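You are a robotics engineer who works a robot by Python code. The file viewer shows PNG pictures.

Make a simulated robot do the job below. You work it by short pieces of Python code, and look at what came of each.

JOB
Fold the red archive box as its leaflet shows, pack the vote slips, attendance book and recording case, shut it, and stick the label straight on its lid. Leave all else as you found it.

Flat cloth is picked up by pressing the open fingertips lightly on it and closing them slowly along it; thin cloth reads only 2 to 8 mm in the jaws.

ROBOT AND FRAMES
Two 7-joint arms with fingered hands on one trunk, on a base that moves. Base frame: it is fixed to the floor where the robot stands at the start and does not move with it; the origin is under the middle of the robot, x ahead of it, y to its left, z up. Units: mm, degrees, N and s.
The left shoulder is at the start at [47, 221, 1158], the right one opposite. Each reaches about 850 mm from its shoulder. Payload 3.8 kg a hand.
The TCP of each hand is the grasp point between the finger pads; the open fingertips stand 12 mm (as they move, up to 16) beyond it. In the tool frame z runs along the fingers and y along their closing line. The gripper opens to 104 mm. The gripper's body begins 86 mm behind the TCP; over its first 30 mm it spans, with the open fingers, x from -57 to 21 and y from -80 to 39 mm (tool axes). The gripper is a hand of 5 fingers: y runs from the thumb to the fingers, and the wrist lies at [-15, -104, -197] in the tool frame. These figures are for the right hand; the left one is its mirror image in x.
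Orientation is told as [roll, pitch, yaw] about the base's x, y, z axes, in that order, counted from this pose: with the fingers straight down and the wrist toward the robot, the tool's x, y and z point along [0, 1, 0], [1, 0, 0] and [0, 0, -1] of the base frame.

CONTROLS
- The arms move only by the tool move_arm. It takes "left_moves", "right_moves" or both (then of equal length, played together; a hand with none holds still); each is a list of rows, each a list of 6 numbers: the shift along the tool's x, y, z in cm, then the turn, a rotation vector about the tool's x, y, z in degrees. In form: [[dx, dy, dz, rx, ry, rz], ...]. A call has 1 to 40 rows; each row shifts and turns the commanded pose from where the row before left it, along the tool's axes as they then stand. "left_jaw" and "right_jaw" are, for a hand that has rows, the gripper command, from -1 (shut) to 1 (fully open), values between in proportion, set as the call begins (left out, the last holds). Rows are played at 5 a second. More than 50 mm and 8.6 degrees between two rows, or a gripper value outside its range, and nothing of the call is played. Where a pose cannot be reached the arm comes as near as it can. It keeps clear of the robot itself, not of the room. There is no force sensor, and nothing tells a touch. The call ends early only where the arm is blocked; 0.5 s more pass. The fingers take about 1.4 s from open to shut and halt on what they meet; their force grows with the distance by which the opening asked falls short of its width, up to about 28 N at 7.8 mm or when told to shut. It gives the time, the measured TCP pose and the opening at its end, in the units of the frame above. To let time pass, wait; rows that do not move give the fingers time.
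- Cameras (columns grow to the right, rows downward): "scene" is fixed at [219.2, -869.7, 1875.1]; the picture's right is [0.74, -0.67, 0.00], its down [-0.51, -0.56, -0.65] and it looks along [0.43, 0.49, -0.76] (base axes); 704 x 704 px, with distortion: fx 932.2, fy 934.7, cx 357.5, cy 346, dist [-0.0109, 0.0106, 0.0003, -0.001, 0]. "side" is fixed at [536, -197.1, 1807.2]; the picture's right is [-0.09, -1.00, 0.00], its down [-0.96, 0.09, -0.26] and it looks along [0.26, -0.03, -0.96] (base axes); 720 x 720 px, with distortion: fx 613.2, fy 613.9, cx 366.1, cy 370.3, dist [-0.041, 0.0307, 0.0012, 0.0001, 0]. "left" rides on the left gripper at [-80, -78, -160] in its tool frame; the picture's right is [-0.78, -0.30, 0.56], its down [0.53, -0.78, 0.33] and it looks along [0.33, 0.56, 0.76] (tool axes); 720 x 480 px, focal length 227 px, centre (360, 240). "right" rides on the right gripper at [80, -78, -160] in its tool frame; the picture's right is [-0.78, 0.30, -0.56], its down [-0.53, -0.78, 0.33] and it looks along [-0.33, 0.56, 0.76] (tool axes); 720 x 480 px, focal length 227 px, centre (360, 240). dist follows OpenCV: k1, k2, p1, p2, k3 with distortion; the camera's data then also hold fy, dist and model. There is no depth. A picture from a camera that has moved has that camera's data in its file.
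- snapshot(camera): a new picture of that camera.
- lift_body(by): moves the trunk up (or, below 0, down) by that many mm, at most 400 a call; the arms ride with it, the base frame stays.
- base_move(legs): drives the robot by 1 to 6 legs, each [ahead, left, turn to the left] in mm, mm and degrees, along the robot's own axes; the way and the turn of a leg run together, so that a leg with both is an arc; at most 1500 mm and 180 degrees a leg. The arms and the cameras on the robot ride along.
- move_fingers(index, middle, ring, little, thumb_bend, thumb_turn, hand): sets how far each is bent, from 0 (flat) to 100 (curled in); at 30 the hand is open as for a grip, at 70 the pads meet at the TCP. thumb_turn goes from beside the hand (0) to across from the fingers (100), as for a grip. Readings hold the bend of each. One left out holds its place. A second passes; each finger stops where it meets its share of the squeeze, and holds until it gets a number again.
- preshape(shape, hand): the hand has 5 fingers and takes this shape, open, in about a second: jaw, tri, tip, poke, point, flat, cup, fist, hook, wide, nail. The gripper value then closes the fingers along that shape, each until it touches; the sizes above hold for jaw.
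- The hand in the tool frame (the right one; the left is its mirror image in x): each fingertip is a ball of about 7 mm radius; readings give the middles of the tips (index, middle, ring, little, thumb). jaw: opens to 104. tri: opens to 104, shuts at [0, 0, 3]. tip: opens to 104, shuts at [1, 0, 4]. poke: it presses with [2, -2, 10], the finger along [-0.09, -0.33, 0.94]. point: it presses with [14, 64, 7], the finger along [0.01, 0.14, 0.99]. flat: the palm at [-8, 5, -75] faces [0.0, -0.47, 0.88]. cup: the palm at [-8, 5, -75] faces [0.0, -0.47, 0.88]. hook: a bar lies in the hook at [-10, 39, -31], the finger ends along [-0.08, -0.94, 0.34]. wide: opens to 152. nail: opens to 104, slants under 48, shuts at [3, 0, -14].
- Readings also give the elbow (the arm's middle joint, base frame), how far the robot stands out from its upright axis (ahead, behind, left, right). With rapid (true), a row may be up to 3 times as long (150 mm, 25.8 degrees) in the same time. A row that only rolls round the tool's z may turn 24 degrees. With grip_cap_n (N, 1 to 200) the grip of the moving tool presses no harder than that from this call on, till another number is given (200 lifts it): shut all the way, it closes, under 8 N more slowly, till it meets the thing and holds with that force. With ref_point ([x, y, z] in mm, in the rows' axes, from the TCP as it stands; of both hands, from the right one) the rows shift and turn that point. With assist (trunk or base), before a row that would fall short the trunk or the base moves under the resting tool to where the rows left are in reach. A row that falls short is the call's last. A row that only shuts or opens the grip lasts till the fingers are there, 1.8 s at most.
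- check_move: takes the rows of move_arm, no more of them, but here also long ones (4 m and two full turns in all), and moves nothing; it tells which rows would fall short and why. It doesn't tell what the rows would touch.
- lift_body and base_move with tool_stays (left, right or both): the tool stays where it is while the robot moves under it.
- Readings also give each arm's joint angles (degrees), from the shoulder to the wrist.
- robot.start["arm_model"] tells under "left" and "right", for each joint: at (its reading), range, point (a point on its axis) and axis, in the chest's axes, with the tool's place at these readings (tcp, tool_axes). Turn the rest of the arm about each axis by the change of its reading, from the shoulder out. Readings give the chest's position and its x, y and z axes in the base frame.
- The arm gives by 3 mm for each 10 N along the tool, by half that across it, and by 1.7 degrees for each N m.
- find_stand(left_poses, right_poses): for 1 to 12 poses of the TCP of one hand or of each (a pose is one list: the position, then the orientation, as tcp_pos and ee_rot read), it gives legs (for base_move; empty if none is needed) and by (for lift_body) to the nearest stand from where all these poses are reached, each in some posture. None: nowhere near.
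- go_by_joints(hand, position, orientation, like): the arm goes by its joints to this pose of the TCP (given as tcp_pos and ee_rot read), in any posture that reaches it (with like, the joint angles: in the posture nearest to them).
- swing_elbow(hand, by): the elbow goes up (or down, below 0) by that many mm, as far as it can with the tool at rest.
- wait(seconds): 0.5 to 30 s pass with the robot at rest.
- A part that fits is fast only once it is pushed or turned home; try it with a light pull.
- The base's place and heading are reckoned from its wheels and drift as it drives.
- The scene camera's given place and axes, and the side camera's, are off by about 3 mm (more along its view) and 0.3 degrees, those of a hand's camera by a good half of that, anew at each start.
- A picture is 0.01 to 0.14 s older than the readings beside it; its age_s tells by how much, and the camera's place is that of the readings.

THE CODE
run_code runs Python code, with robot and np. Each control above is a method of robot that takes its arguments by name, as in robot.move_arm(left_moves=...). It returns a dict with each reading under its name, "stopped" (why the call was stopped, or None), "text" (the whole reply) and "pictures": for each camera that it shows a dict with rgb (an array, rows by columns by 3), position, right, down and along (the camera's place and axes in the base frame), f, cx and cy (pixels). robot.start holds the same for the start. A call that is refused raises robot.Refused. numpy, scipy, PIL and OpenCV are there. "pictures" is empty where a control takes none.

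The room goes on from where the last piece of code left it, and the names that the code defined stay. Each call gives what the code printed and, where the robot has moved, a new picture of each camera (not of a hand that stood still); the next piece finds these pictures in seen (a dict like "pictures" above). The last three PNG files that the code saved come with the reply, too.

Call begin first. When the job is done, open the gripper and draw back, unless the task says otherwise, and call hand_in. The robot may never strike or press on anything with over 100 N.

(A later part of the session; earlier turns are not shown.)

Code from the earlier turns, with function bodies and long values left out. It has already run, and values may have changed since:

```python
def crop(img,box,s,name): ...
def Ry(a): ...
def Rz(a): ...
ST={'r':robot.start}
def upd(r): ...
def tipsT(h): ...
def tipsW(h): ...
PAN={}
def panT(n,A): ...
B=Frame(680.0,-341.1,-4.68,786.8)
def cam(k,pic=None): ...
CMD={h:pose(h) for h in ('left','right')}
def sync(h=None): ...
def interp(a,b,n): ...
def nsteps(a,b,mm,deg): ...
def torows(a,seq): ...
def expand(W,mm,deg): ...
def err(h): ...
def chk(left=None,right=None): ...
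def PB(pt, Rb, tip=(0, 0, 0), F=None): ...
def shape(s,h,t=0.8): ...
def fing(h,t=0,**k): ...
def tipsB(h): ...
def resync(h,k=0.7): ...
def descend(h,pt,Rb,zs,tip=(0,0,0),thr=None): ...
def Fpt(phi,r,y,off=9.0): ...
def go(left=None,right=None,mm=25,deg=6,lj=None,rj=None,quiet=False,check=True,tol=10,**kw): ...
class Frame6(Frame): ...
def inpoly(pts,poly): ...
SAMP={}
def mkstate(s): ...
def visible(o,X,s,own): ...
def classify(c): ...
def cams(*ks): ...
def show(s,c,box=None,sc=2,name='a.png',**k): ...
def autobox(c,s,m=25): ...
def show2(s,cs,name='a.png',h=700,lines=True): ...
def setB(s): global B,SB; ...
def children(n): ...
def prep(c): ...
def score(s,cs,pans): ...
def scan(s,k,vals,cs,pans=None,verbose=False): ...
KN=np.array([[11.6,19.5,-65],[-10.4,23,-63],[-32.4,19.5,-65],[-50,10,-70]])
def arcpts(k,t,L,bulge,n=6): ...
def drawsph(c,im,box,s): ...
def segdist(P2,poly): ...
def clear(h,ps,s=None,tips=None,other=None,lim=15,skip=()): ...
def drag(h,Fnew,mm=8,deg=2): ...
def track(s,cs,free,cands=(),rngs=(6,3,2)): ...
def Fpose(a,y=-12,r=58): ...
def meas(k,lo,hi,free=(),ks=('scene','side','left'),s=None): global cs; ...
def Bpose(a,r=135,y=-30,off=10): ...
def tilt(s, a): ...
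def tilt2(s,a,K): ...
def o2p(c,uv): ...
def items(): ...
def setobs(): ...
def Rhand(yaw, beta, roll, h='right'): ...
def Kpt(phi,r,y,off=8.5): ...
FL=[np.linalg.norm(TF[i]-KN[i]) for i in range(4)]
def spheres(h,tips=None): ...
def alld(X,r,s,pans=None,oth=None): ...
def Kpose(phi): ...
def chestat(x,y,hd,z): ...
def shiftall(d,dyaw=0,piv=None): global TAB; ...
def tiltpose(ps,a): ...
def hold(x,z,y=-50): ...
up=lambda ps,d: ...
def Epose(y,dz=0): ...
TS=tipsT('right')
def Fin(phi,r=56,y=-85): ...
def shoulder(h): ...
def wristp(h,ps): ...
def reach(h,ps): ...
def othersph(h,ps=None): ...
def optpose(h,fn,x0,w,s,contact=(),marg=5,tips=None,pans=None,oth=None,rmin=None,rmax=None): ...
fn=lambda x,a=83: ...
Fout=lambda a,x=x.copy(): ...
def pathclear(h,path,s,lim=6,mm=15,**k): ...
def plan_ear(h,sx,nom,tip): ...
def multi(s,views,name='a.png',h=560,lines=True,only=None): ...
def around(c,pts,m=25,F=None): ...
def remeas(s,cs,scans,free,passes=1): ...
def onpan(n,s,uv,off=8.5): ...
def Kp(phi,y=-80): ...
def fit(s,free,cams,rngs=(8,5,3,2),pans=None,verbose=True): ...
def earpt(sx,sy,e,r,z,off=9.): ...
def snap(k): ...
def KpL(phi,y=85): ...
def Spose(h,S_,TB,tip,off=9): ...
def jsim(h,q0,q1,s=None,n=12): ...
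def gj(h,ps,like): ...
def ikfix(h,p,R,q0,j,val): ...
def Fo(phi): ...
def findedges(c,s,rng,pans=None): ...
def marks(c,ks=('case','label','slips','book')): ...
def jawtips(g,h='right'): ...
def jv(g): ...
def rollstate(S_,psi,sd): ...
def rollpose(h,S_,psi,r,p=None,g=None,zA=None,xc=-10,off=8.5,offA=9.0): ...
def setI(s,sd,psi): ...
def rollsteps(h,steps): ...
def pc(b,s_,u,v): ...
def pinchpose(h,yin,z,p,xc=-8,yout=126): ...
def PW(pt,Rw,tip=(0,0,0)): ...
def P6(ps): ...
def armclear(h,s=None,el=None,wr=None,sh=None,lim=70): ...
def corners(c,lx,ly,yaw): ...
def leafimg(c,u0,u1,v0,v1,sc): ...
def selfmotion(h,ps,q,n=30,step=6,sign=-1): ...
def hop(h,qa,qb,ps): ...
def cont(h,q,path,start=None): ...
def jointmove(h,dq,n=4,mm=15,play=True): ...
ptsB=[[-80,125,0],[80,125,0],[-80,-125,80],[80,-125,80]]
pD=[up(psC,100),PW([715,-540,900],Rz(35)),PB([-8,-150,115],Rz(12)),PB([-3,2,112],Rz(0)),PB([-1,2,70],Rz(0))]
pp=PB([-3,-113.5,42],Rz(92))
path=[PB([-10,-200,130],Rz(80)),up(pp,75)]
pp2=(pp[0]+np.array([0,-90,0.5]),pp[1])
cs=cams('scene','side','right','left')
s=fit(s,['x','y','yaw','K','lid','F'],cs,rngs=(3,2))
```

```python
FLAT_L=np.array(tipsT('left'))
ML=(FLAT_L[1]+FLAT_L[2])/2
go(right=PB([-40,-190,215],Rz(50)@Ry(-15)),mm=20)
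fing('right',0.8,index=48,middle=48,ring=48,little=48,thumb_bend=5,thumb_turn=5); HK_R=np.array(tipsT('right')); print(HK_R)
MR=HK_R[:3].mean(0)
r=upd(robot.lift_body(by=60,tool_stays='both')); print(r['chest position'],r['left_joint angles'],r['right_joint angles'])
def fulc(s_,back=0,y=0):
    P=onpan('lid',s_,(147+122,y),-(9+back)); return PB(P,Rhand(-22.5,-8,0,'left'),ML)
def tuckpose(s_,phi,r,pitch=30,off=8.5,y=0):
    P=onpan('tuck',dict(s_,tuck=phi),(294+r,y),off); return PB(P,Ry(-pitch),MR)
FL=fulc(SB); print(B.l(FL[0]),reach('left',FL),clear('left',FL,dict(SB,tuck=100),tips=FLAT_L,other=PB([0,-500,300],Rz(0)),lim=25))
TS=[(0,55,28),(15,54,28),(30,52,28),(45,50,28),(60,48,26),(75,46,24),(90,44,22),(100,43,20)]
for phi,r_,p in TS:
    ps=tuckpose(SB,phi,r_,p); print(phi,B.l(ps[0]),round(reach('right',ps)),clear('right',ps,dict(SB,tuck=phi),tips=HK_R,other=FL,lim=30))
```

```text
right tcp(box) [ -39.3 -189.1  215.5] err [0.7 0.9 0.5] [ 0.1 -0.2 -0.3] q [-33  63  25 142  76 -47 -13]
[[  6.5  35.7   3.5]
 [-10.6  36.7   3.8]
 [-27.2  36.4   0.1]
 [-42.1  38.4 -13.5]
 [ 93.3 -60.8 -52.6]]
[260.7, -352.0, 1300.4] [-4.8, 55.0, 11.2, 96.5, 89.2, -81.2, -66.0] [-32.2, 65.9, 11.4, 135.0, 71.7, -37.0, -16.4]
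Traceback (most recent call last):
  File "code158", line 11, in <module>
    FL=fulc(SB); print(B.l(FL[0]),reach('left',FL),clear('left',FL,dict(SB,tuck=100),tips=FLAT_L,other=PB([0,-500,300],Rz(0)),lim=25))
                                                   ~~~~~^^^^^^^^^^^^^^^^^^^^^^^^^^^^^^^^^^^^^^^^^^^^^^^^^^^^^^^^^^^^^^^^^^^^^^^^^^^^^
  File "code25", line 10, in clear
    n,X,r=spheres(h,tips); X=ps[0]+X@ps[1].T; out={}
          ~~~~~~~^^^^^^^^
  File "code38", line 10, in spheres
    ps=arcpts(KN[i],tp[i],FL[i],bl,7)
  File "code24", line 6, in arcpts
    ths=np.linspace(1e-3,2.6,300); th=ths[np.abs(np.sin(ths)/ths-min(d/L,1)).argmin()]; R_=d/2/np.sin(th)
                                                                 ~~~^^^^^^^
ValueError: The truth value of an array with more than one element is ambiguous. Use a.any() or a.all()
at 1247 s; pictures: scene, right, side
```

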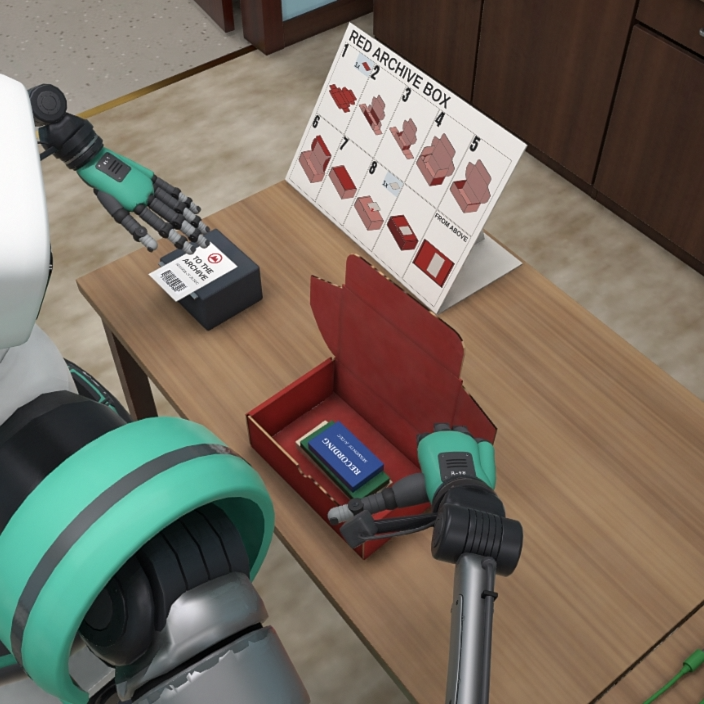

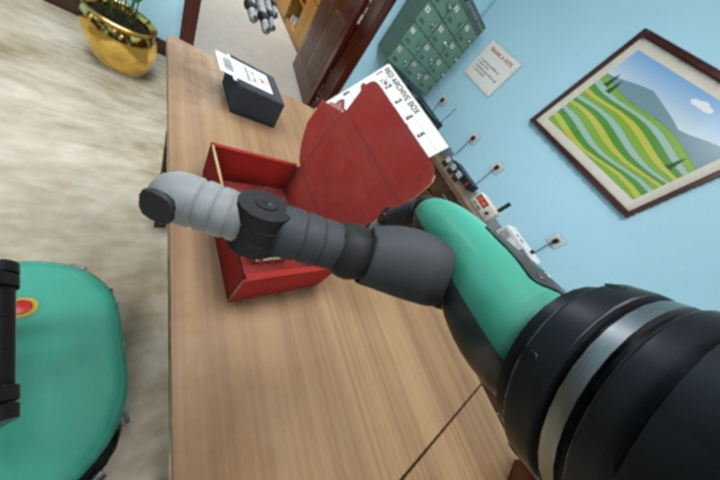

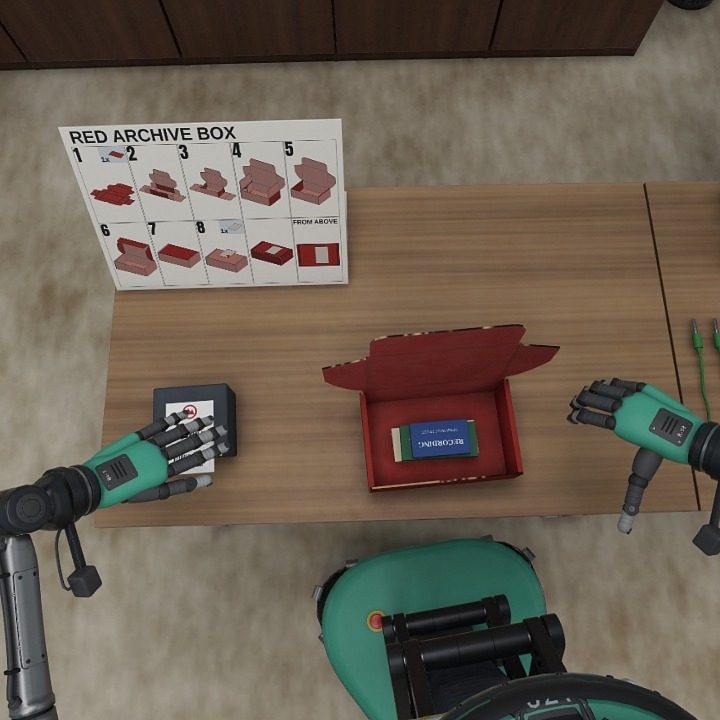

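```python
print(ST['r']['left_bend'],KN)
fl=FLAT_L.copy(); fl[:,0]*=-1
FL=[float(np.linalg.norm(fl[i]-KN[i])) for i in range(4)]; print(FL)
shape('flat','right'); print(tipsT('right'),ST['r']['right_bend'])
fing('right',0.8,index=48,middle=48,ring=48,little=48); HK_R=np.array(tipsT('right')); print(HK_R,ST['r']['right_bend'])
MR=HK_R[:3].mean(0)
FULC=fulc(SB); print(B.l(FULC[0]),reach('left',FULC),clear('left',FULC,dict(SB,tuck=100),tips=FLAT_L,other=PB([0,-500,300],Rz(0)),lim=25))
TS=[(0,55,28),(15,54,28),(30,52,28),(45,50,28),(60,48,26),(75,46,24),(90,44,22),(100,43,20)]
for phi,r_,p in TS:
    ps=tuckpose(SB,phi,r_,p); print(phi,B.l(ps[0]),round(reach('right',ps)),clear('right',ps,dict(SB,tuck=phi),tips=HK_R,other=FULC,lim=30))
```

```text
[0.0, 0.0, 0.0, 0.0, 70.0, 0.0] [[ 11.6  19.5 -65. ]
 [-10.4  23.  -63. ]
 [-32.4  19.5 -65. ]
 [-50.   10.  -70. ]]
[87.21146713592198, 94.0145733383926, 89.31998656515796, 74.06038077136789]
[[ 10.9  93.3 -21.1]
 [ -9.9 106.2 -20.3]
 [-33.   96.8 -23.7]
 [-54.2  72.6 -32.6]
 [ 38.5  57.5 -46.6]] [1.0, 0.0, 0.0, 3.0, 33.0, 0.0]
[[  5.5  34.8   3.8]
 [-10.8  38.1   5.2]
 [-28.1  35.2   0.7]
 [-48.2  37.4 -11.7]
 [ 40.1  57.3 -47.4]] [48.0, 46.0, 48.0, 48.0, 33.0, 14.0]
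[  8.4   7.1 116.6] 395.56063710247685 {'lid': ('tip2', 1.1), 'tuck': ('f0', 14.0)}
0 [ 71.9  11.1 258.9] 373 {'tuck': ('tip3', -5.0)}
15 [ 57.7  11.1 259.4] 363 {'tuck': ('tip3', -1.9)}
30 [ 44.4  11.1 255.3] 355 {'tuck': ('tip0', -0.5)}
45 [ 33.1  11.1 248.3] 351 {'tuck': ('tip0', -0.6)}
60 [ 23.9  11.1 240.1] 348 {'tuck': ('tip0', -0.7)}
75 [ 17.7  11.1 230.5] 349 {'tuck': ('tip0', -0.6)}
90 [ 14.6  11.1 220.2] 352 {'tuck': ('tip0', -0.4), 'hand:f1': ('tip1', 23.7)}
100 [ 13.8  11.1 213.9] 355 {'lid': ('f1', 28.6), 'tuck': ('tip1', -0.7), 'hand:f1': ('tip1', 16.1)}
at 1251 s; pictures: scene, right, side
```

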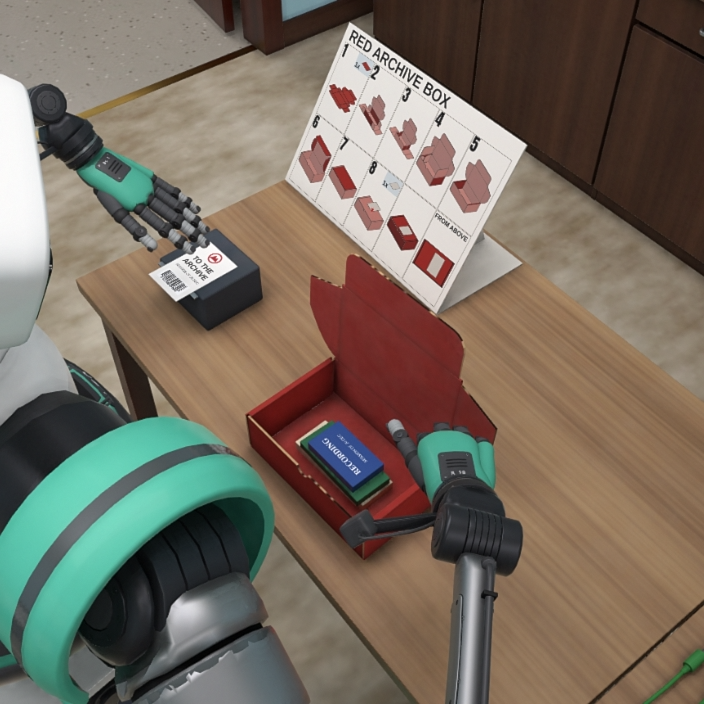

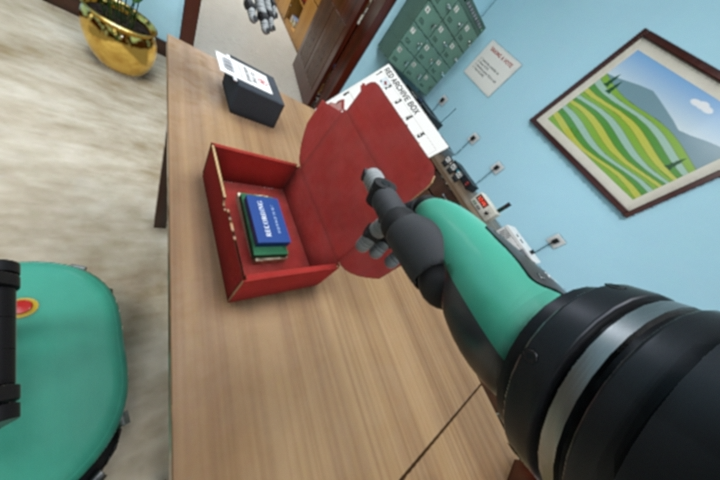

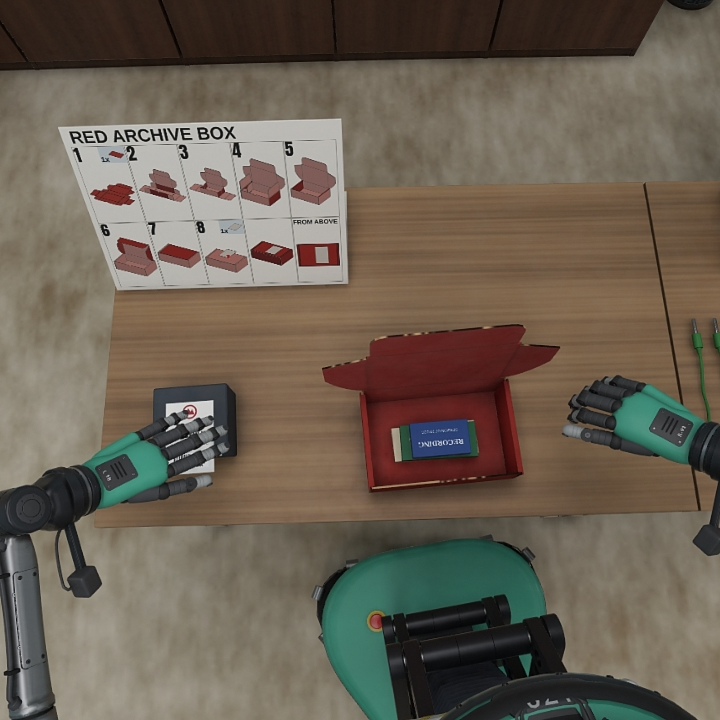

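```python
fing('right',0.6,little=15); HK_R=np.array(tipsT('right')); MR=HK_R[:3].mean(0); print(HK_R)
def shiftp(ps,d): return (ps[0]+B.R@np.array(d,float),ps[1])
pathL=[PB([-30,230,200],Rhand(-50,20,0,'left'),ML),PB([10,60,195],Rhand(-30,0,0,'left'),ML),shiftp(FULC,[-30,0,0]),shiftp(FULC,[-6,0,0])]
pathclear('left',pathL,SB,lim=30); chk(left=pathL)
T0=tuckpose(SB,0,55,28,off=20)
pathR=[PB([-20,-130,300],Rz(25)@Ry(-28)),shiftp(T0,[-50,0,50]),shiftp(T0,[0,0,40]),T0]
pathclear('right',pathR,SB,lim=30,other=FULC); chk(right=pathR+[tuckpose(SB,*t) for t in TS])
```

```text
[[  5.5  34.8   3.8]
 [-11.1  35.4   4.3]
 [-28.1  35.2   0.7]
 [-50.4  64.  -24.2]
 [ 40.1  57.3 -47.4]]
path {'lid': ('tip2', 7.1), 'tuck': ('tip1', 21.3)} reach 306 444
every row is in reach
left fingertips at the last pose, as now bent (base frame): [[746.0, -359.0, 978.0], [764.0, -343.0, 980.0], [763.0, -320.0, 978.0], [749.0, -289.0, 975.0], [693.0, -369.0, 973.0]]
path {'tuck': ('tip2', 10.5)} reach 213 382
right hand would fall short: row 1, 2 (row 1: joint 4 at its end (1 is at the shoulder); short by 54.0 mm and 14.0 degrees; another posture of the arm reaches the last pose; with assist the robot looks for a place from which the rows are in reach)
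right fingertips at the last pose, as now bent (base frame): [[738.0, -314.0, 1006.0], [739.0, -331.0, 1007.0], [738.0, -348.0, 1010.0], [756.0, -370.0, 1043.0], [741.0, -279.0, 1062.0]]
at 1252 s; pictures: scene, side
```

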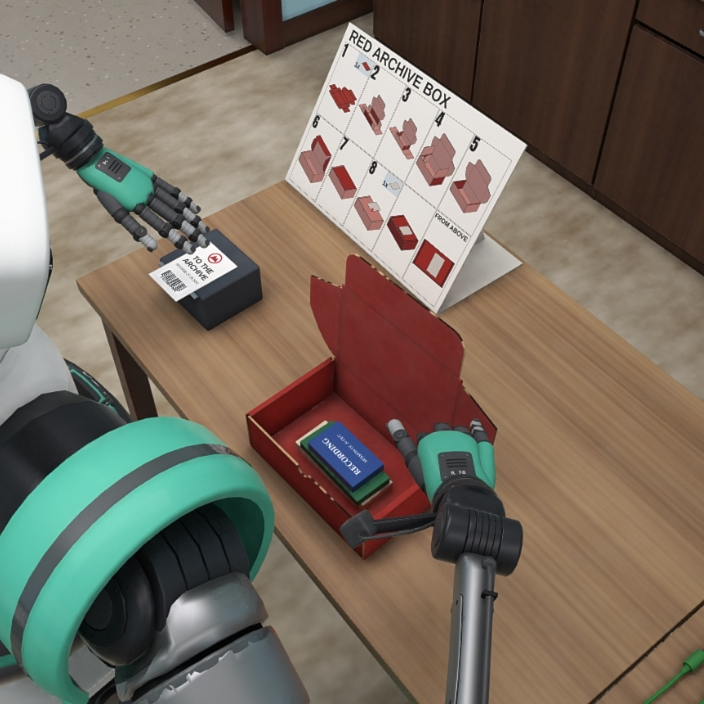

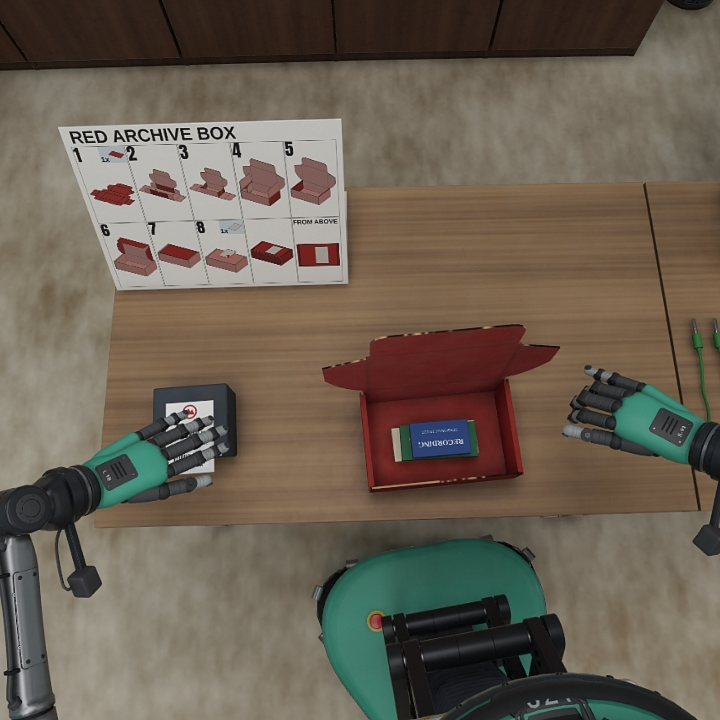

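```python
r=upd(robot.lift_body(by=60,tool_stays='both')); print(r['chest position'],r['left_joint angles'],r['right_joint angles'])
pathR=[PB([-10,-70,215],Rz(30)@Ry(-12)),PB([0,0,260],Rz(8)@Ry(-15)),PB([20,11,305],Ry(-20)),shiftp(T0,[0,0,40]),T0]
pathclear('right',pathR,SB,lim=30); chk(right=pathR+[tuckpose(SB,*t) for t in TS]); chk(left=pathL)
```

```text
[254.5, -353.4, 1361.7] [-3.2, 50.7, 4.9, 89.0, 85.7, -76.9, -72.5] [-26.0, 63.1, -3.6, 127.0, 68.9, -31.2, -22.3]
path {'tuck': ('tip2', 10.5)} reach 318 412
every row is in reach
right fingertips at the last pose, as now bent (base frame): [[738.0, -314.0, 1006.0], [739.0, -331.0, 1007.0], [738.0, -348.0, 1010.0], [757.0, -370.0, 1043.0], [741.0, -279.0, 1062.0]]
every row is in reach
left fingertips at the last pose, as now bent (base frame): [[746.0, -359.0, 978.0], [764.0, -343.0, 980.0], [763.0, -320.0, 978.0], [749.0, -289.0, 975.0], [693.0, -369.0, 973.0]]
at 1254 s; pictures: scene, side
```

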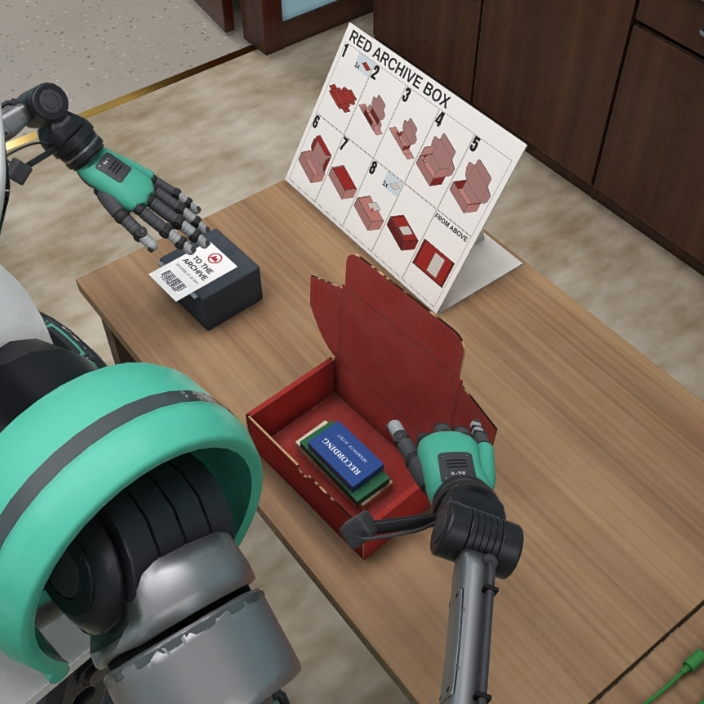

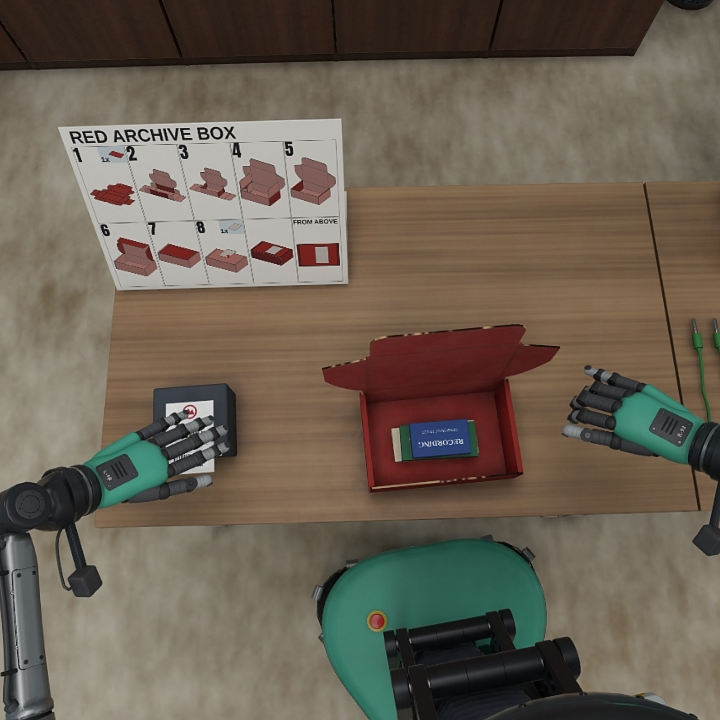

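```python
go(right=pathR[:4],mm=20); go(right=T0,mm=10)
pathclear('left',pathL,SB,lim=40)
go(left=pathL,mm=20)
print(armclear('left'),armclear('right'))
cs=cams('scene','side','left','right')
s=fit(SB,['x','y','yaw','K','lid','tuck'],cs,rngs=(4,2))
ptsT=[[80,-120,73],[80,120,73],[90,-120,290],[90,120,290],[0,0,200]]
multi(s,[around(c,ptsT,10) for c in cs[:2]],'a.png',h=700)
```

```text
right tcp(box) [ 86.4  11.9 297.8] err [ 2.1  0.7 -0.3] [-0.1  0.1 -0.3] q [ 21  13 -50 112 -29 -78  56]
right tcp(box) [ 85.1  12.1 258.1] err [0.8 0.9 0. ] [-0.1  0.  -0.2] q [ 18  14 -51 108 -32 -73  60]
path {'lid': ('tip2', 7.1), 'tuck': ('tip1', 21.3)} reach 357 473
left tcp(box) [  2.8   6.3 116.4] err [ 0.4 -0.9 -0.2] [-0.2  0.1  0.1] q [-20  -1 -20 100  34 -11 -43]
(array([ 206., -149., 1079.]), {}) (array([ 422., -608., 1092.]), {})
{'x': 689.9, 'y': -333.3, 'yaw': 0.3, 'K': 86.4, 'lid': -1.6, 'tuck': 0.4} med 0.48 n 487
at 1265 s; pictures: scene, right, left, side, a.png
```

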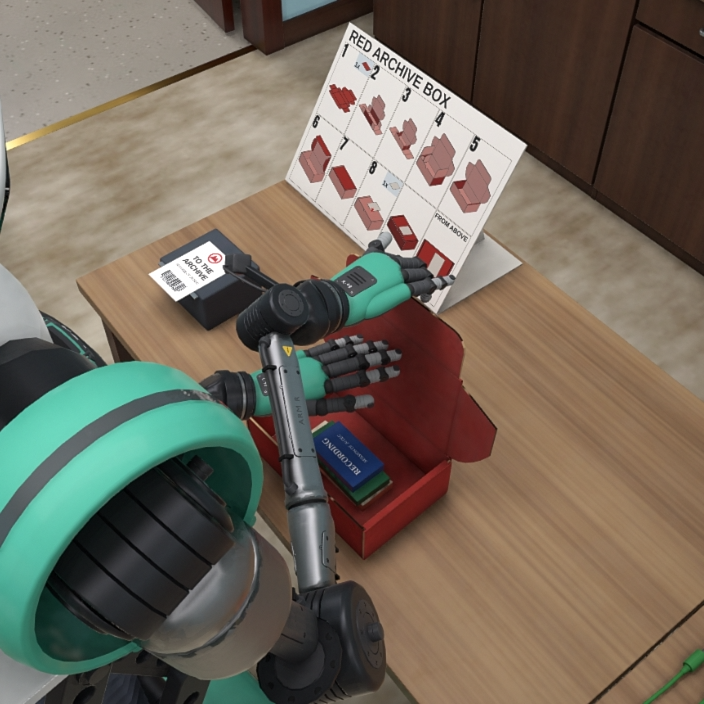

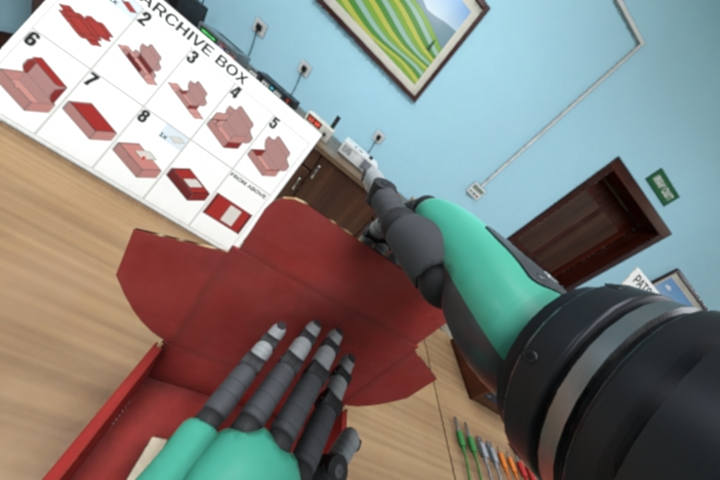

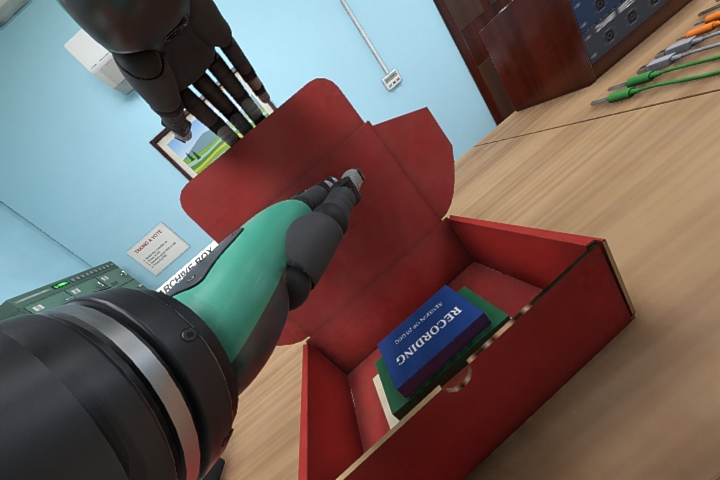

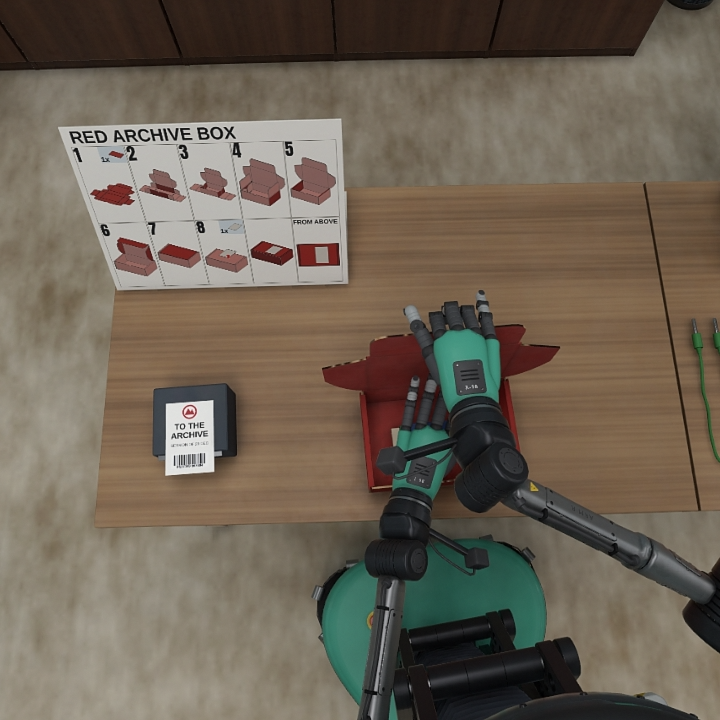

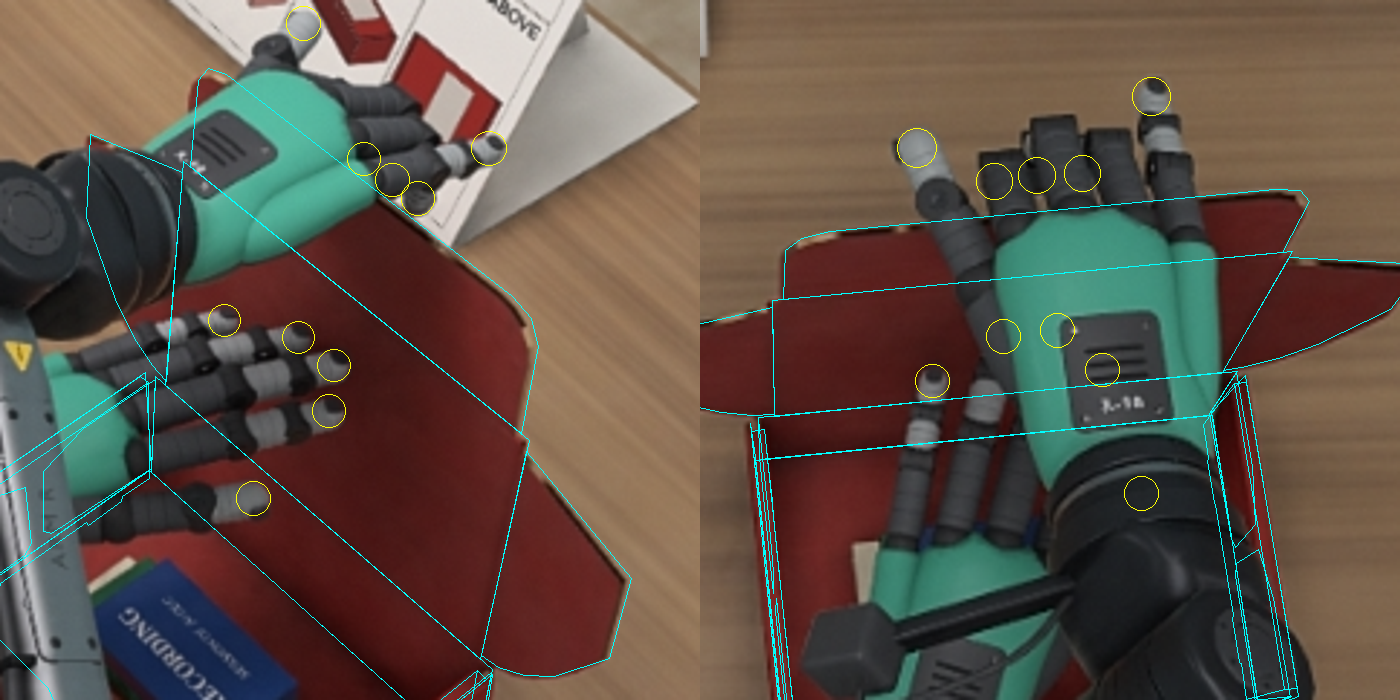

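```python
go(left=shiftp(FULC,[1.5,0,0]),mm=4)
go(right=[tuckpose(SB,*t) for t in TS[:4]],mm=5,deg=3)
print(err('left'),tipsB('right')[:3],tipsB('left')[1:3])
cs=cams('scene','side','left','right')
s=remeas(dict(s,tuck=40),cs,{'lid':(-10,25),'tuck':(0,70)},['x','y','yaw','K','lid','tuck'],passes=2)
multi(s,[around(c,ptsT,10) for c in cs[:2]],'a.png',h=700)
```

```text
left tcp(box) [ 10.3   7.5 117. ] err [0.4 0.4 0.4] [-0.2  0.1  0.1] q [-19  -1 -19  99  34 -11 -42]
right tcp(box) [ 36.5  11.7 249.6] err [2.5 0.5 1.2] [-0.2 -0.3 -0.3] q [ 13  16 -55 115 -37 -76  63]
(array([-1.2,  0.4,  0. ]), array([-0.2, -0.7,  0. ])) [[ 69.6  12.9 263.8]
 [ 68.8  -0.3 263.8]
 [ 68.4 -15.3 266.7]] [[ 80.4 -11.5 195.6]
 [ 79.3  13.2 193.8]]
{'x': 690.1, 'y': -337.1, 'yaw': 2.0, 'K': 84.8, 'lid': 2.8, 'tuck': 30.8} med 0.56 n 345
{'x': 689.0, 'y': -337.3, 'yaw': 2.0, 'K': 82.8, 'lid': 5.3, 'tuck': 30.0} med 0.54 n 335
at 1269 s; pictures: scene, right, left, side, a.png
```

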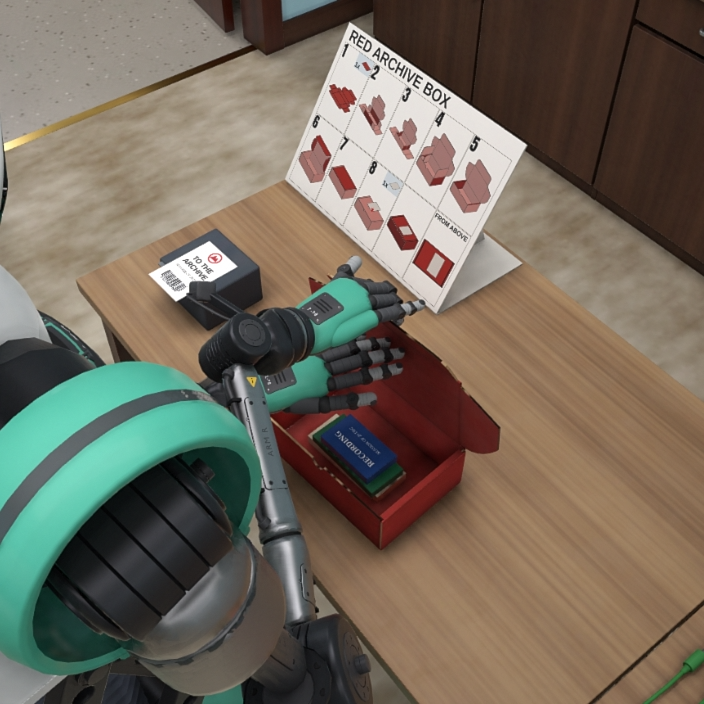

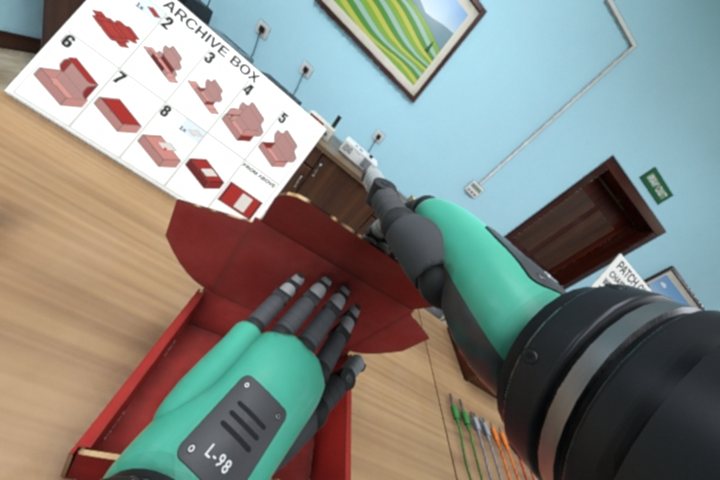

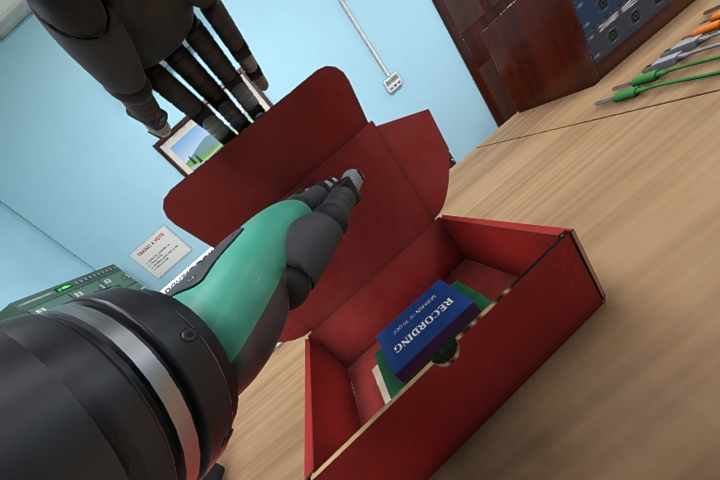

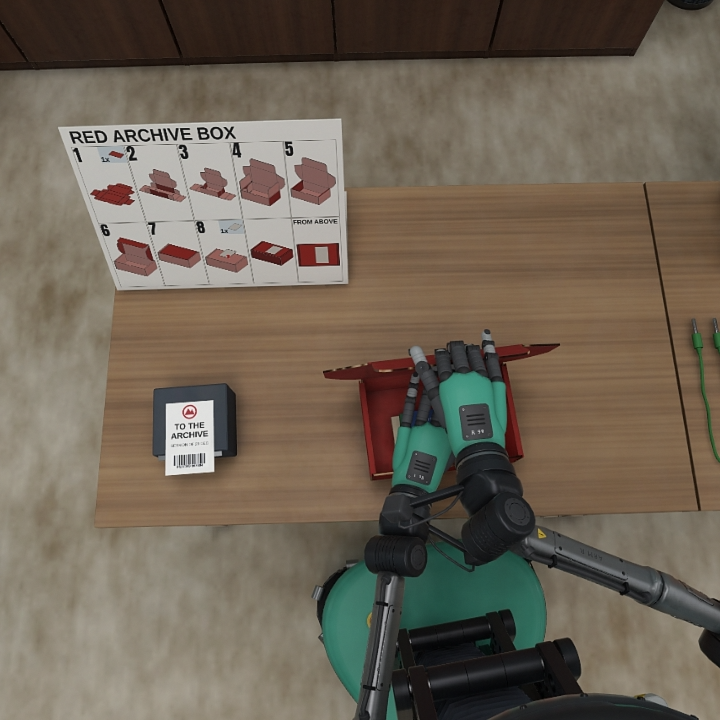

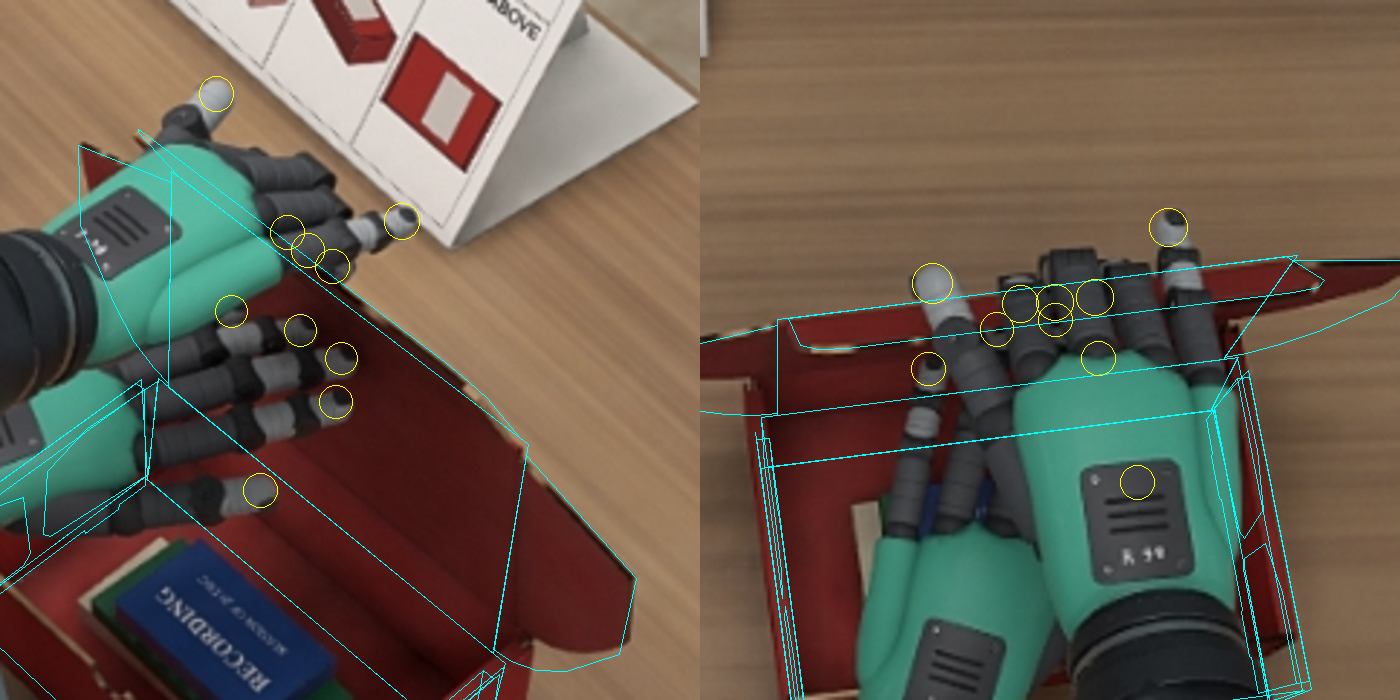

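```python
body=[p for p in SAMP if p not in children('K')]
def fitbody(s_,cs_,dx=(0,),dy=(0,),dyaw=(0,)):
    best=max((dict(s_,x=s_['x']+a,y=s_['y']+b,yaw=s_['yaw']+c_) for a in dx for b in dy for c_ in dyaw),key=lambda t:score(t,cs_,body))
    return fit(best,['x','y','yaw'],cs_,rngs=(5,3,2),pans=body,verbose=False)
s=fitbody(dict(SB,tuck=30),cs,dx=range(0,40,4),dy=(-4,0,4),dyaw=(-2,0,2))
s=scan(s,'lid',np.arange(0,25,1.),cs,pans=['lid','dL','dR'],verbose=True); s=scan(s,'tuck',np.arange(0,70,1.5),cs,verbose=True)
s=fit(s,['x','y','yaw','K','lid','tuck'],cs,rngs=(3,2))
multi(s,[around(c,ptsT+[[-75,-120,0]],10) for c in cs[:2]],'a.png',h=700)
F_,A_=mkstate(s); L_=F_.l(tipsW('right')[:3]); Ti=np.linalg.inv(panT('tuck',A_)); print(L_@Ti[:3,:3].T+Ti[:3,3])
```

```text
lid [(11, 74), (12, 74), (13, 47), (10, 30), (14, 26)]
tuck [(24, 13), (22, 12), (28, 11), (30, 9), (25, 9)]
{'x': 711.1, 'y': -336.7, 'yaw': 1.9, 'K': 85.7, 'lid': 10.4, 'tuck': 20.9} med 0.45 n 649
[[342.   16.3  -5.4]
 [342.5   3.1  -4.5]
 [345.5 -11.9  -5.1]]
at 1269 s; pictures: a.png
```

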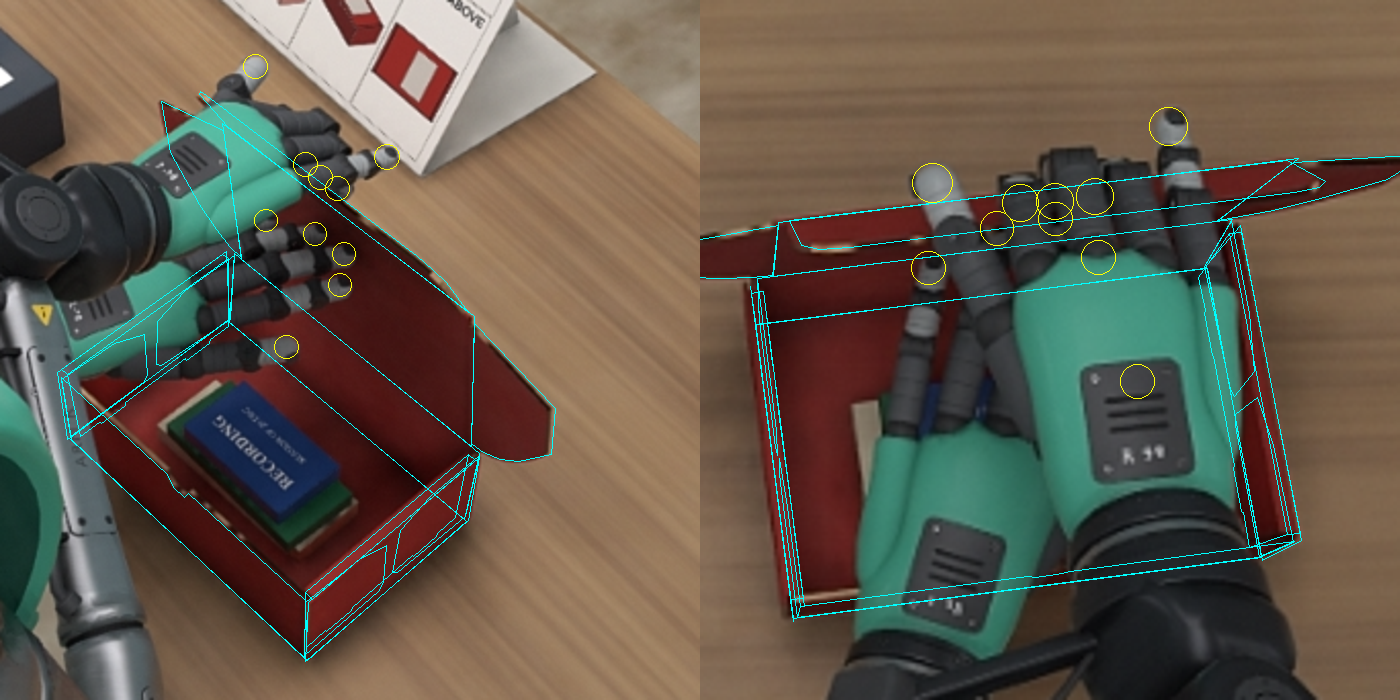

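```python
setB(s)
def measlid(s_,cs_,lid=(0,30),tuck=(0,110),dx=range(-4,24,4)):
    s_=fitbody(s_,cs_,dx=dx,dy=(-3,0,3),dyaw=(-2,0,2))
    s_=scan(s_,'lid',np.arange(*lid,1.),cs_,pans=['lid','dL','dR']); s_=scan(s_,'tuck',np.arange(*tuck,1.5),cs_,verbose=True)
    return fit(s_,['x','y','yaw','K','lid','tuck'],cs_,rngs=(3,2))
def inpan(h,n,s_,idx=slice(0,3)):
    F_,A_=mkstate(s_); L_=F_.l(tipsW(h)[idx]); Ti=np.linalg.inv(panT(n,A_)); return np.round(L_@Ti[:3,:3].T+Ti[:3,3],1)
yc=3
go(right=[tuckpose(SB,*t,y=yc) for t in [(45,46,28),(58,45,26),(72,44,24)]],mm=5,deg=3)
print(err('left'))
cs=cams('scene','side','left','right')
s=measlid(s,cs,tuck=(30,90)); print(inpan('right','tuck',s),inpan('left','lid',s))
multi(s,[around(c,ptsT+[[-75,-120,0]],10) for c in cs[:2]],'a.png',h=700)
```

```text
right tcp(box) [ -9.1  13.4 227.7] err [ 0.9 -0.8  3.4] [-0.2 -0.5 -0. ] q [ 10  18 -55 116 -35 -76  62]
(array([-1.4,  0.1, -0.5]), array([-0.3,  0. , -0.1]))
tuck [(45, 39), (46, 38), (51, 37), (48, 35), (49, 35)]
{'x': 734.2, 'y': -335.7, 'yaw': 5.3, 'K': 87.3, 'lid': 17.9, 'tuck': 51.0} med 0.52 n 672
[[337.4  14.6  -9.1]
 [337.5   3.5  -9.2]
 [341.  -13.8  -9. ]] [[280.5 -25.1  28.6]
 [274.1  -9.4   9.1]
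 [269.9  12.9  10.3]]
at 1271 s; pictures: scene, right, side, a.png
```

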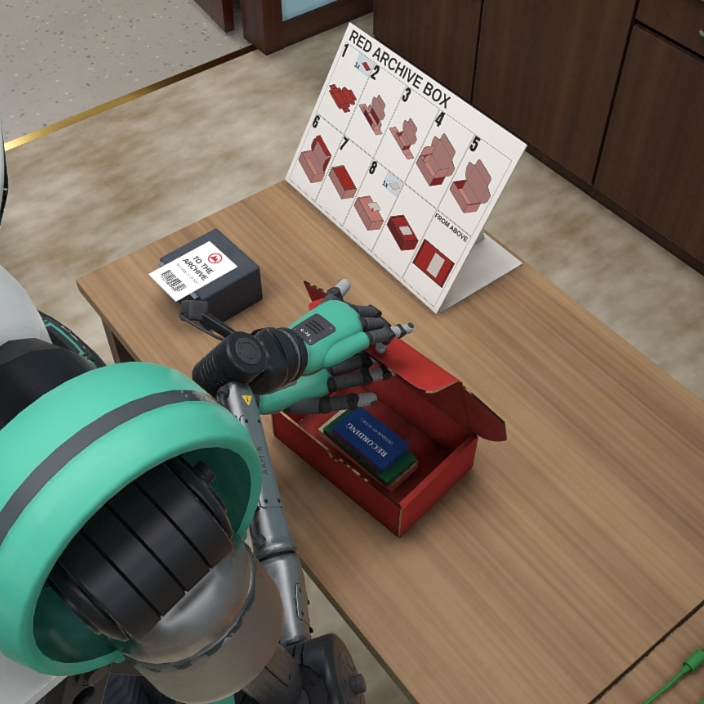

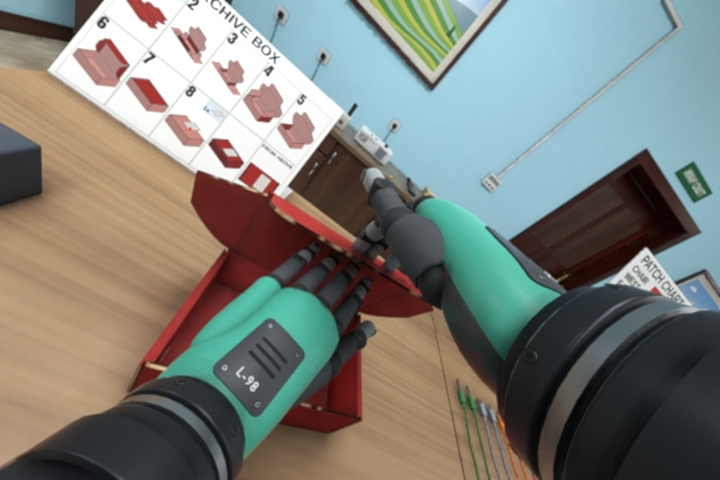

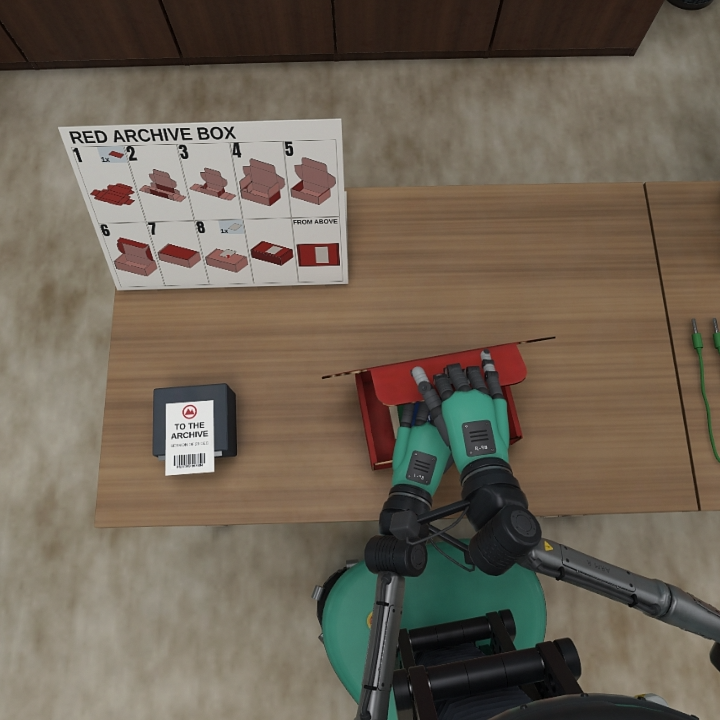

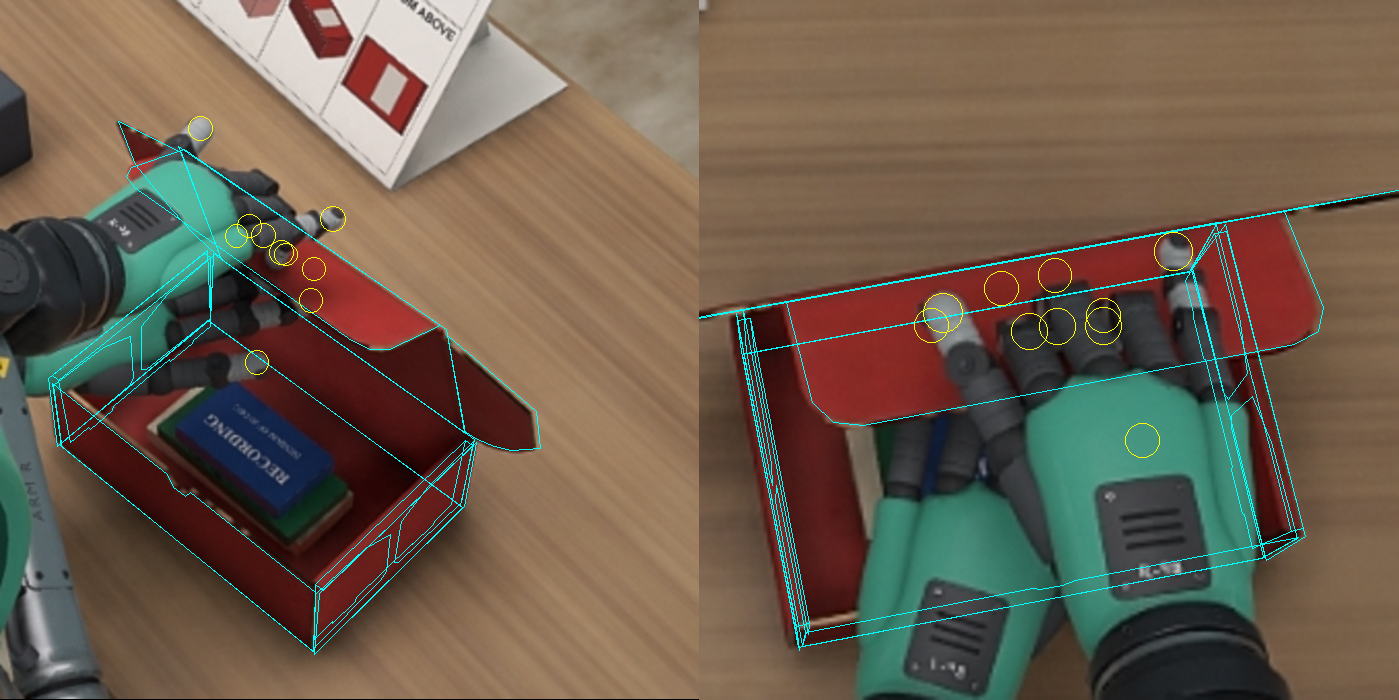

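```python
setB(s)
yf=float(B.l(CMD['left'][0]+CMD['left'][1]@ML)[1]); yc=float(B.l(CMD['right'][0]+CMD['right'][1]@MR)[1]); print(yf,yc,B.l(CMD['left'][0]+CMD['left'][1]@ML),onpan('lid',SB,(147+124,yf),-9))
FU2=PB(onpan('lid',SB,(147+118,yf),-7.5),Rhand(-26,-21,0,'left'),ML)
print(clear('left',FU2,dict(SB,tuck=100),tips=FLAT_L,lim=30),reach('left',FU2))
go(left=FU2,right=[tuckpose(SB,*t,y=yc) for t in [(72,43,24)]],mm=4,deg=2)
go(right=[tuckpose(SB,*t,y=yc) for t in [(86,42,22)]],mm=4,deg=2)
cs=cams('scene','side','left','right')
s=measlid(s,cs,lid=(5,35),tuck=(50,110),dx=range(-8,16,4)); print(inpan('right','tuck',s),inpan('left','lid',s))
multi(s,[around(c,ptsT+[[-75,-120,0]],10) for c in cs[:2]],'a.png',h=700)
```

```text
0.5119035394921476 2.777629192397251 [ 37.6   0.5 194.6] [ 36.7   0.5 189.7]
{'lid': ('tip2', -0.8), 'tuck': ('f0', 10.6)} 511.8353898104302
left tcp(box) [-16.5   4.1  94.8] err [-1.1  0.5  2.3] [ 0.1 -0.6 -0.3] q [ -6  12 -37  81  40  21 -31]
right tcp(box) [-34.6  14.1 217.1] err [1.9 0.1 3.8] [-0.1 -0.8 -0.3] q [  9  20 -55 117 -34 -72  62]
right tcp(box) [-36.2  13.8 208.3] err [ 1.  -0.2  4.3] [ 0.1 -0.7  0. ] q [ 10  21 -56 116 -32 -72  62]
tuck [(77, 45), (78, 44), (75, 43), (80, 43), (81, 41)]
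{'x': 737.0, 'y': -334.1, 'yaw': 5.2, 'K': 90.8, 'lid': 13.7, 'tuck': 83.0} med 0.63 n 559
[[334.9  18.5  -8.6]
 [336.8   4.2  -6.6]
 [335.4 -15.2 -12.5]] [[270.1 -27.3  28. ]
 [267.6 -12.3   8.7]
 [259.4  11.1   9.6]]
at 1275 s; pictures: scene, right, left, side, a.png
```

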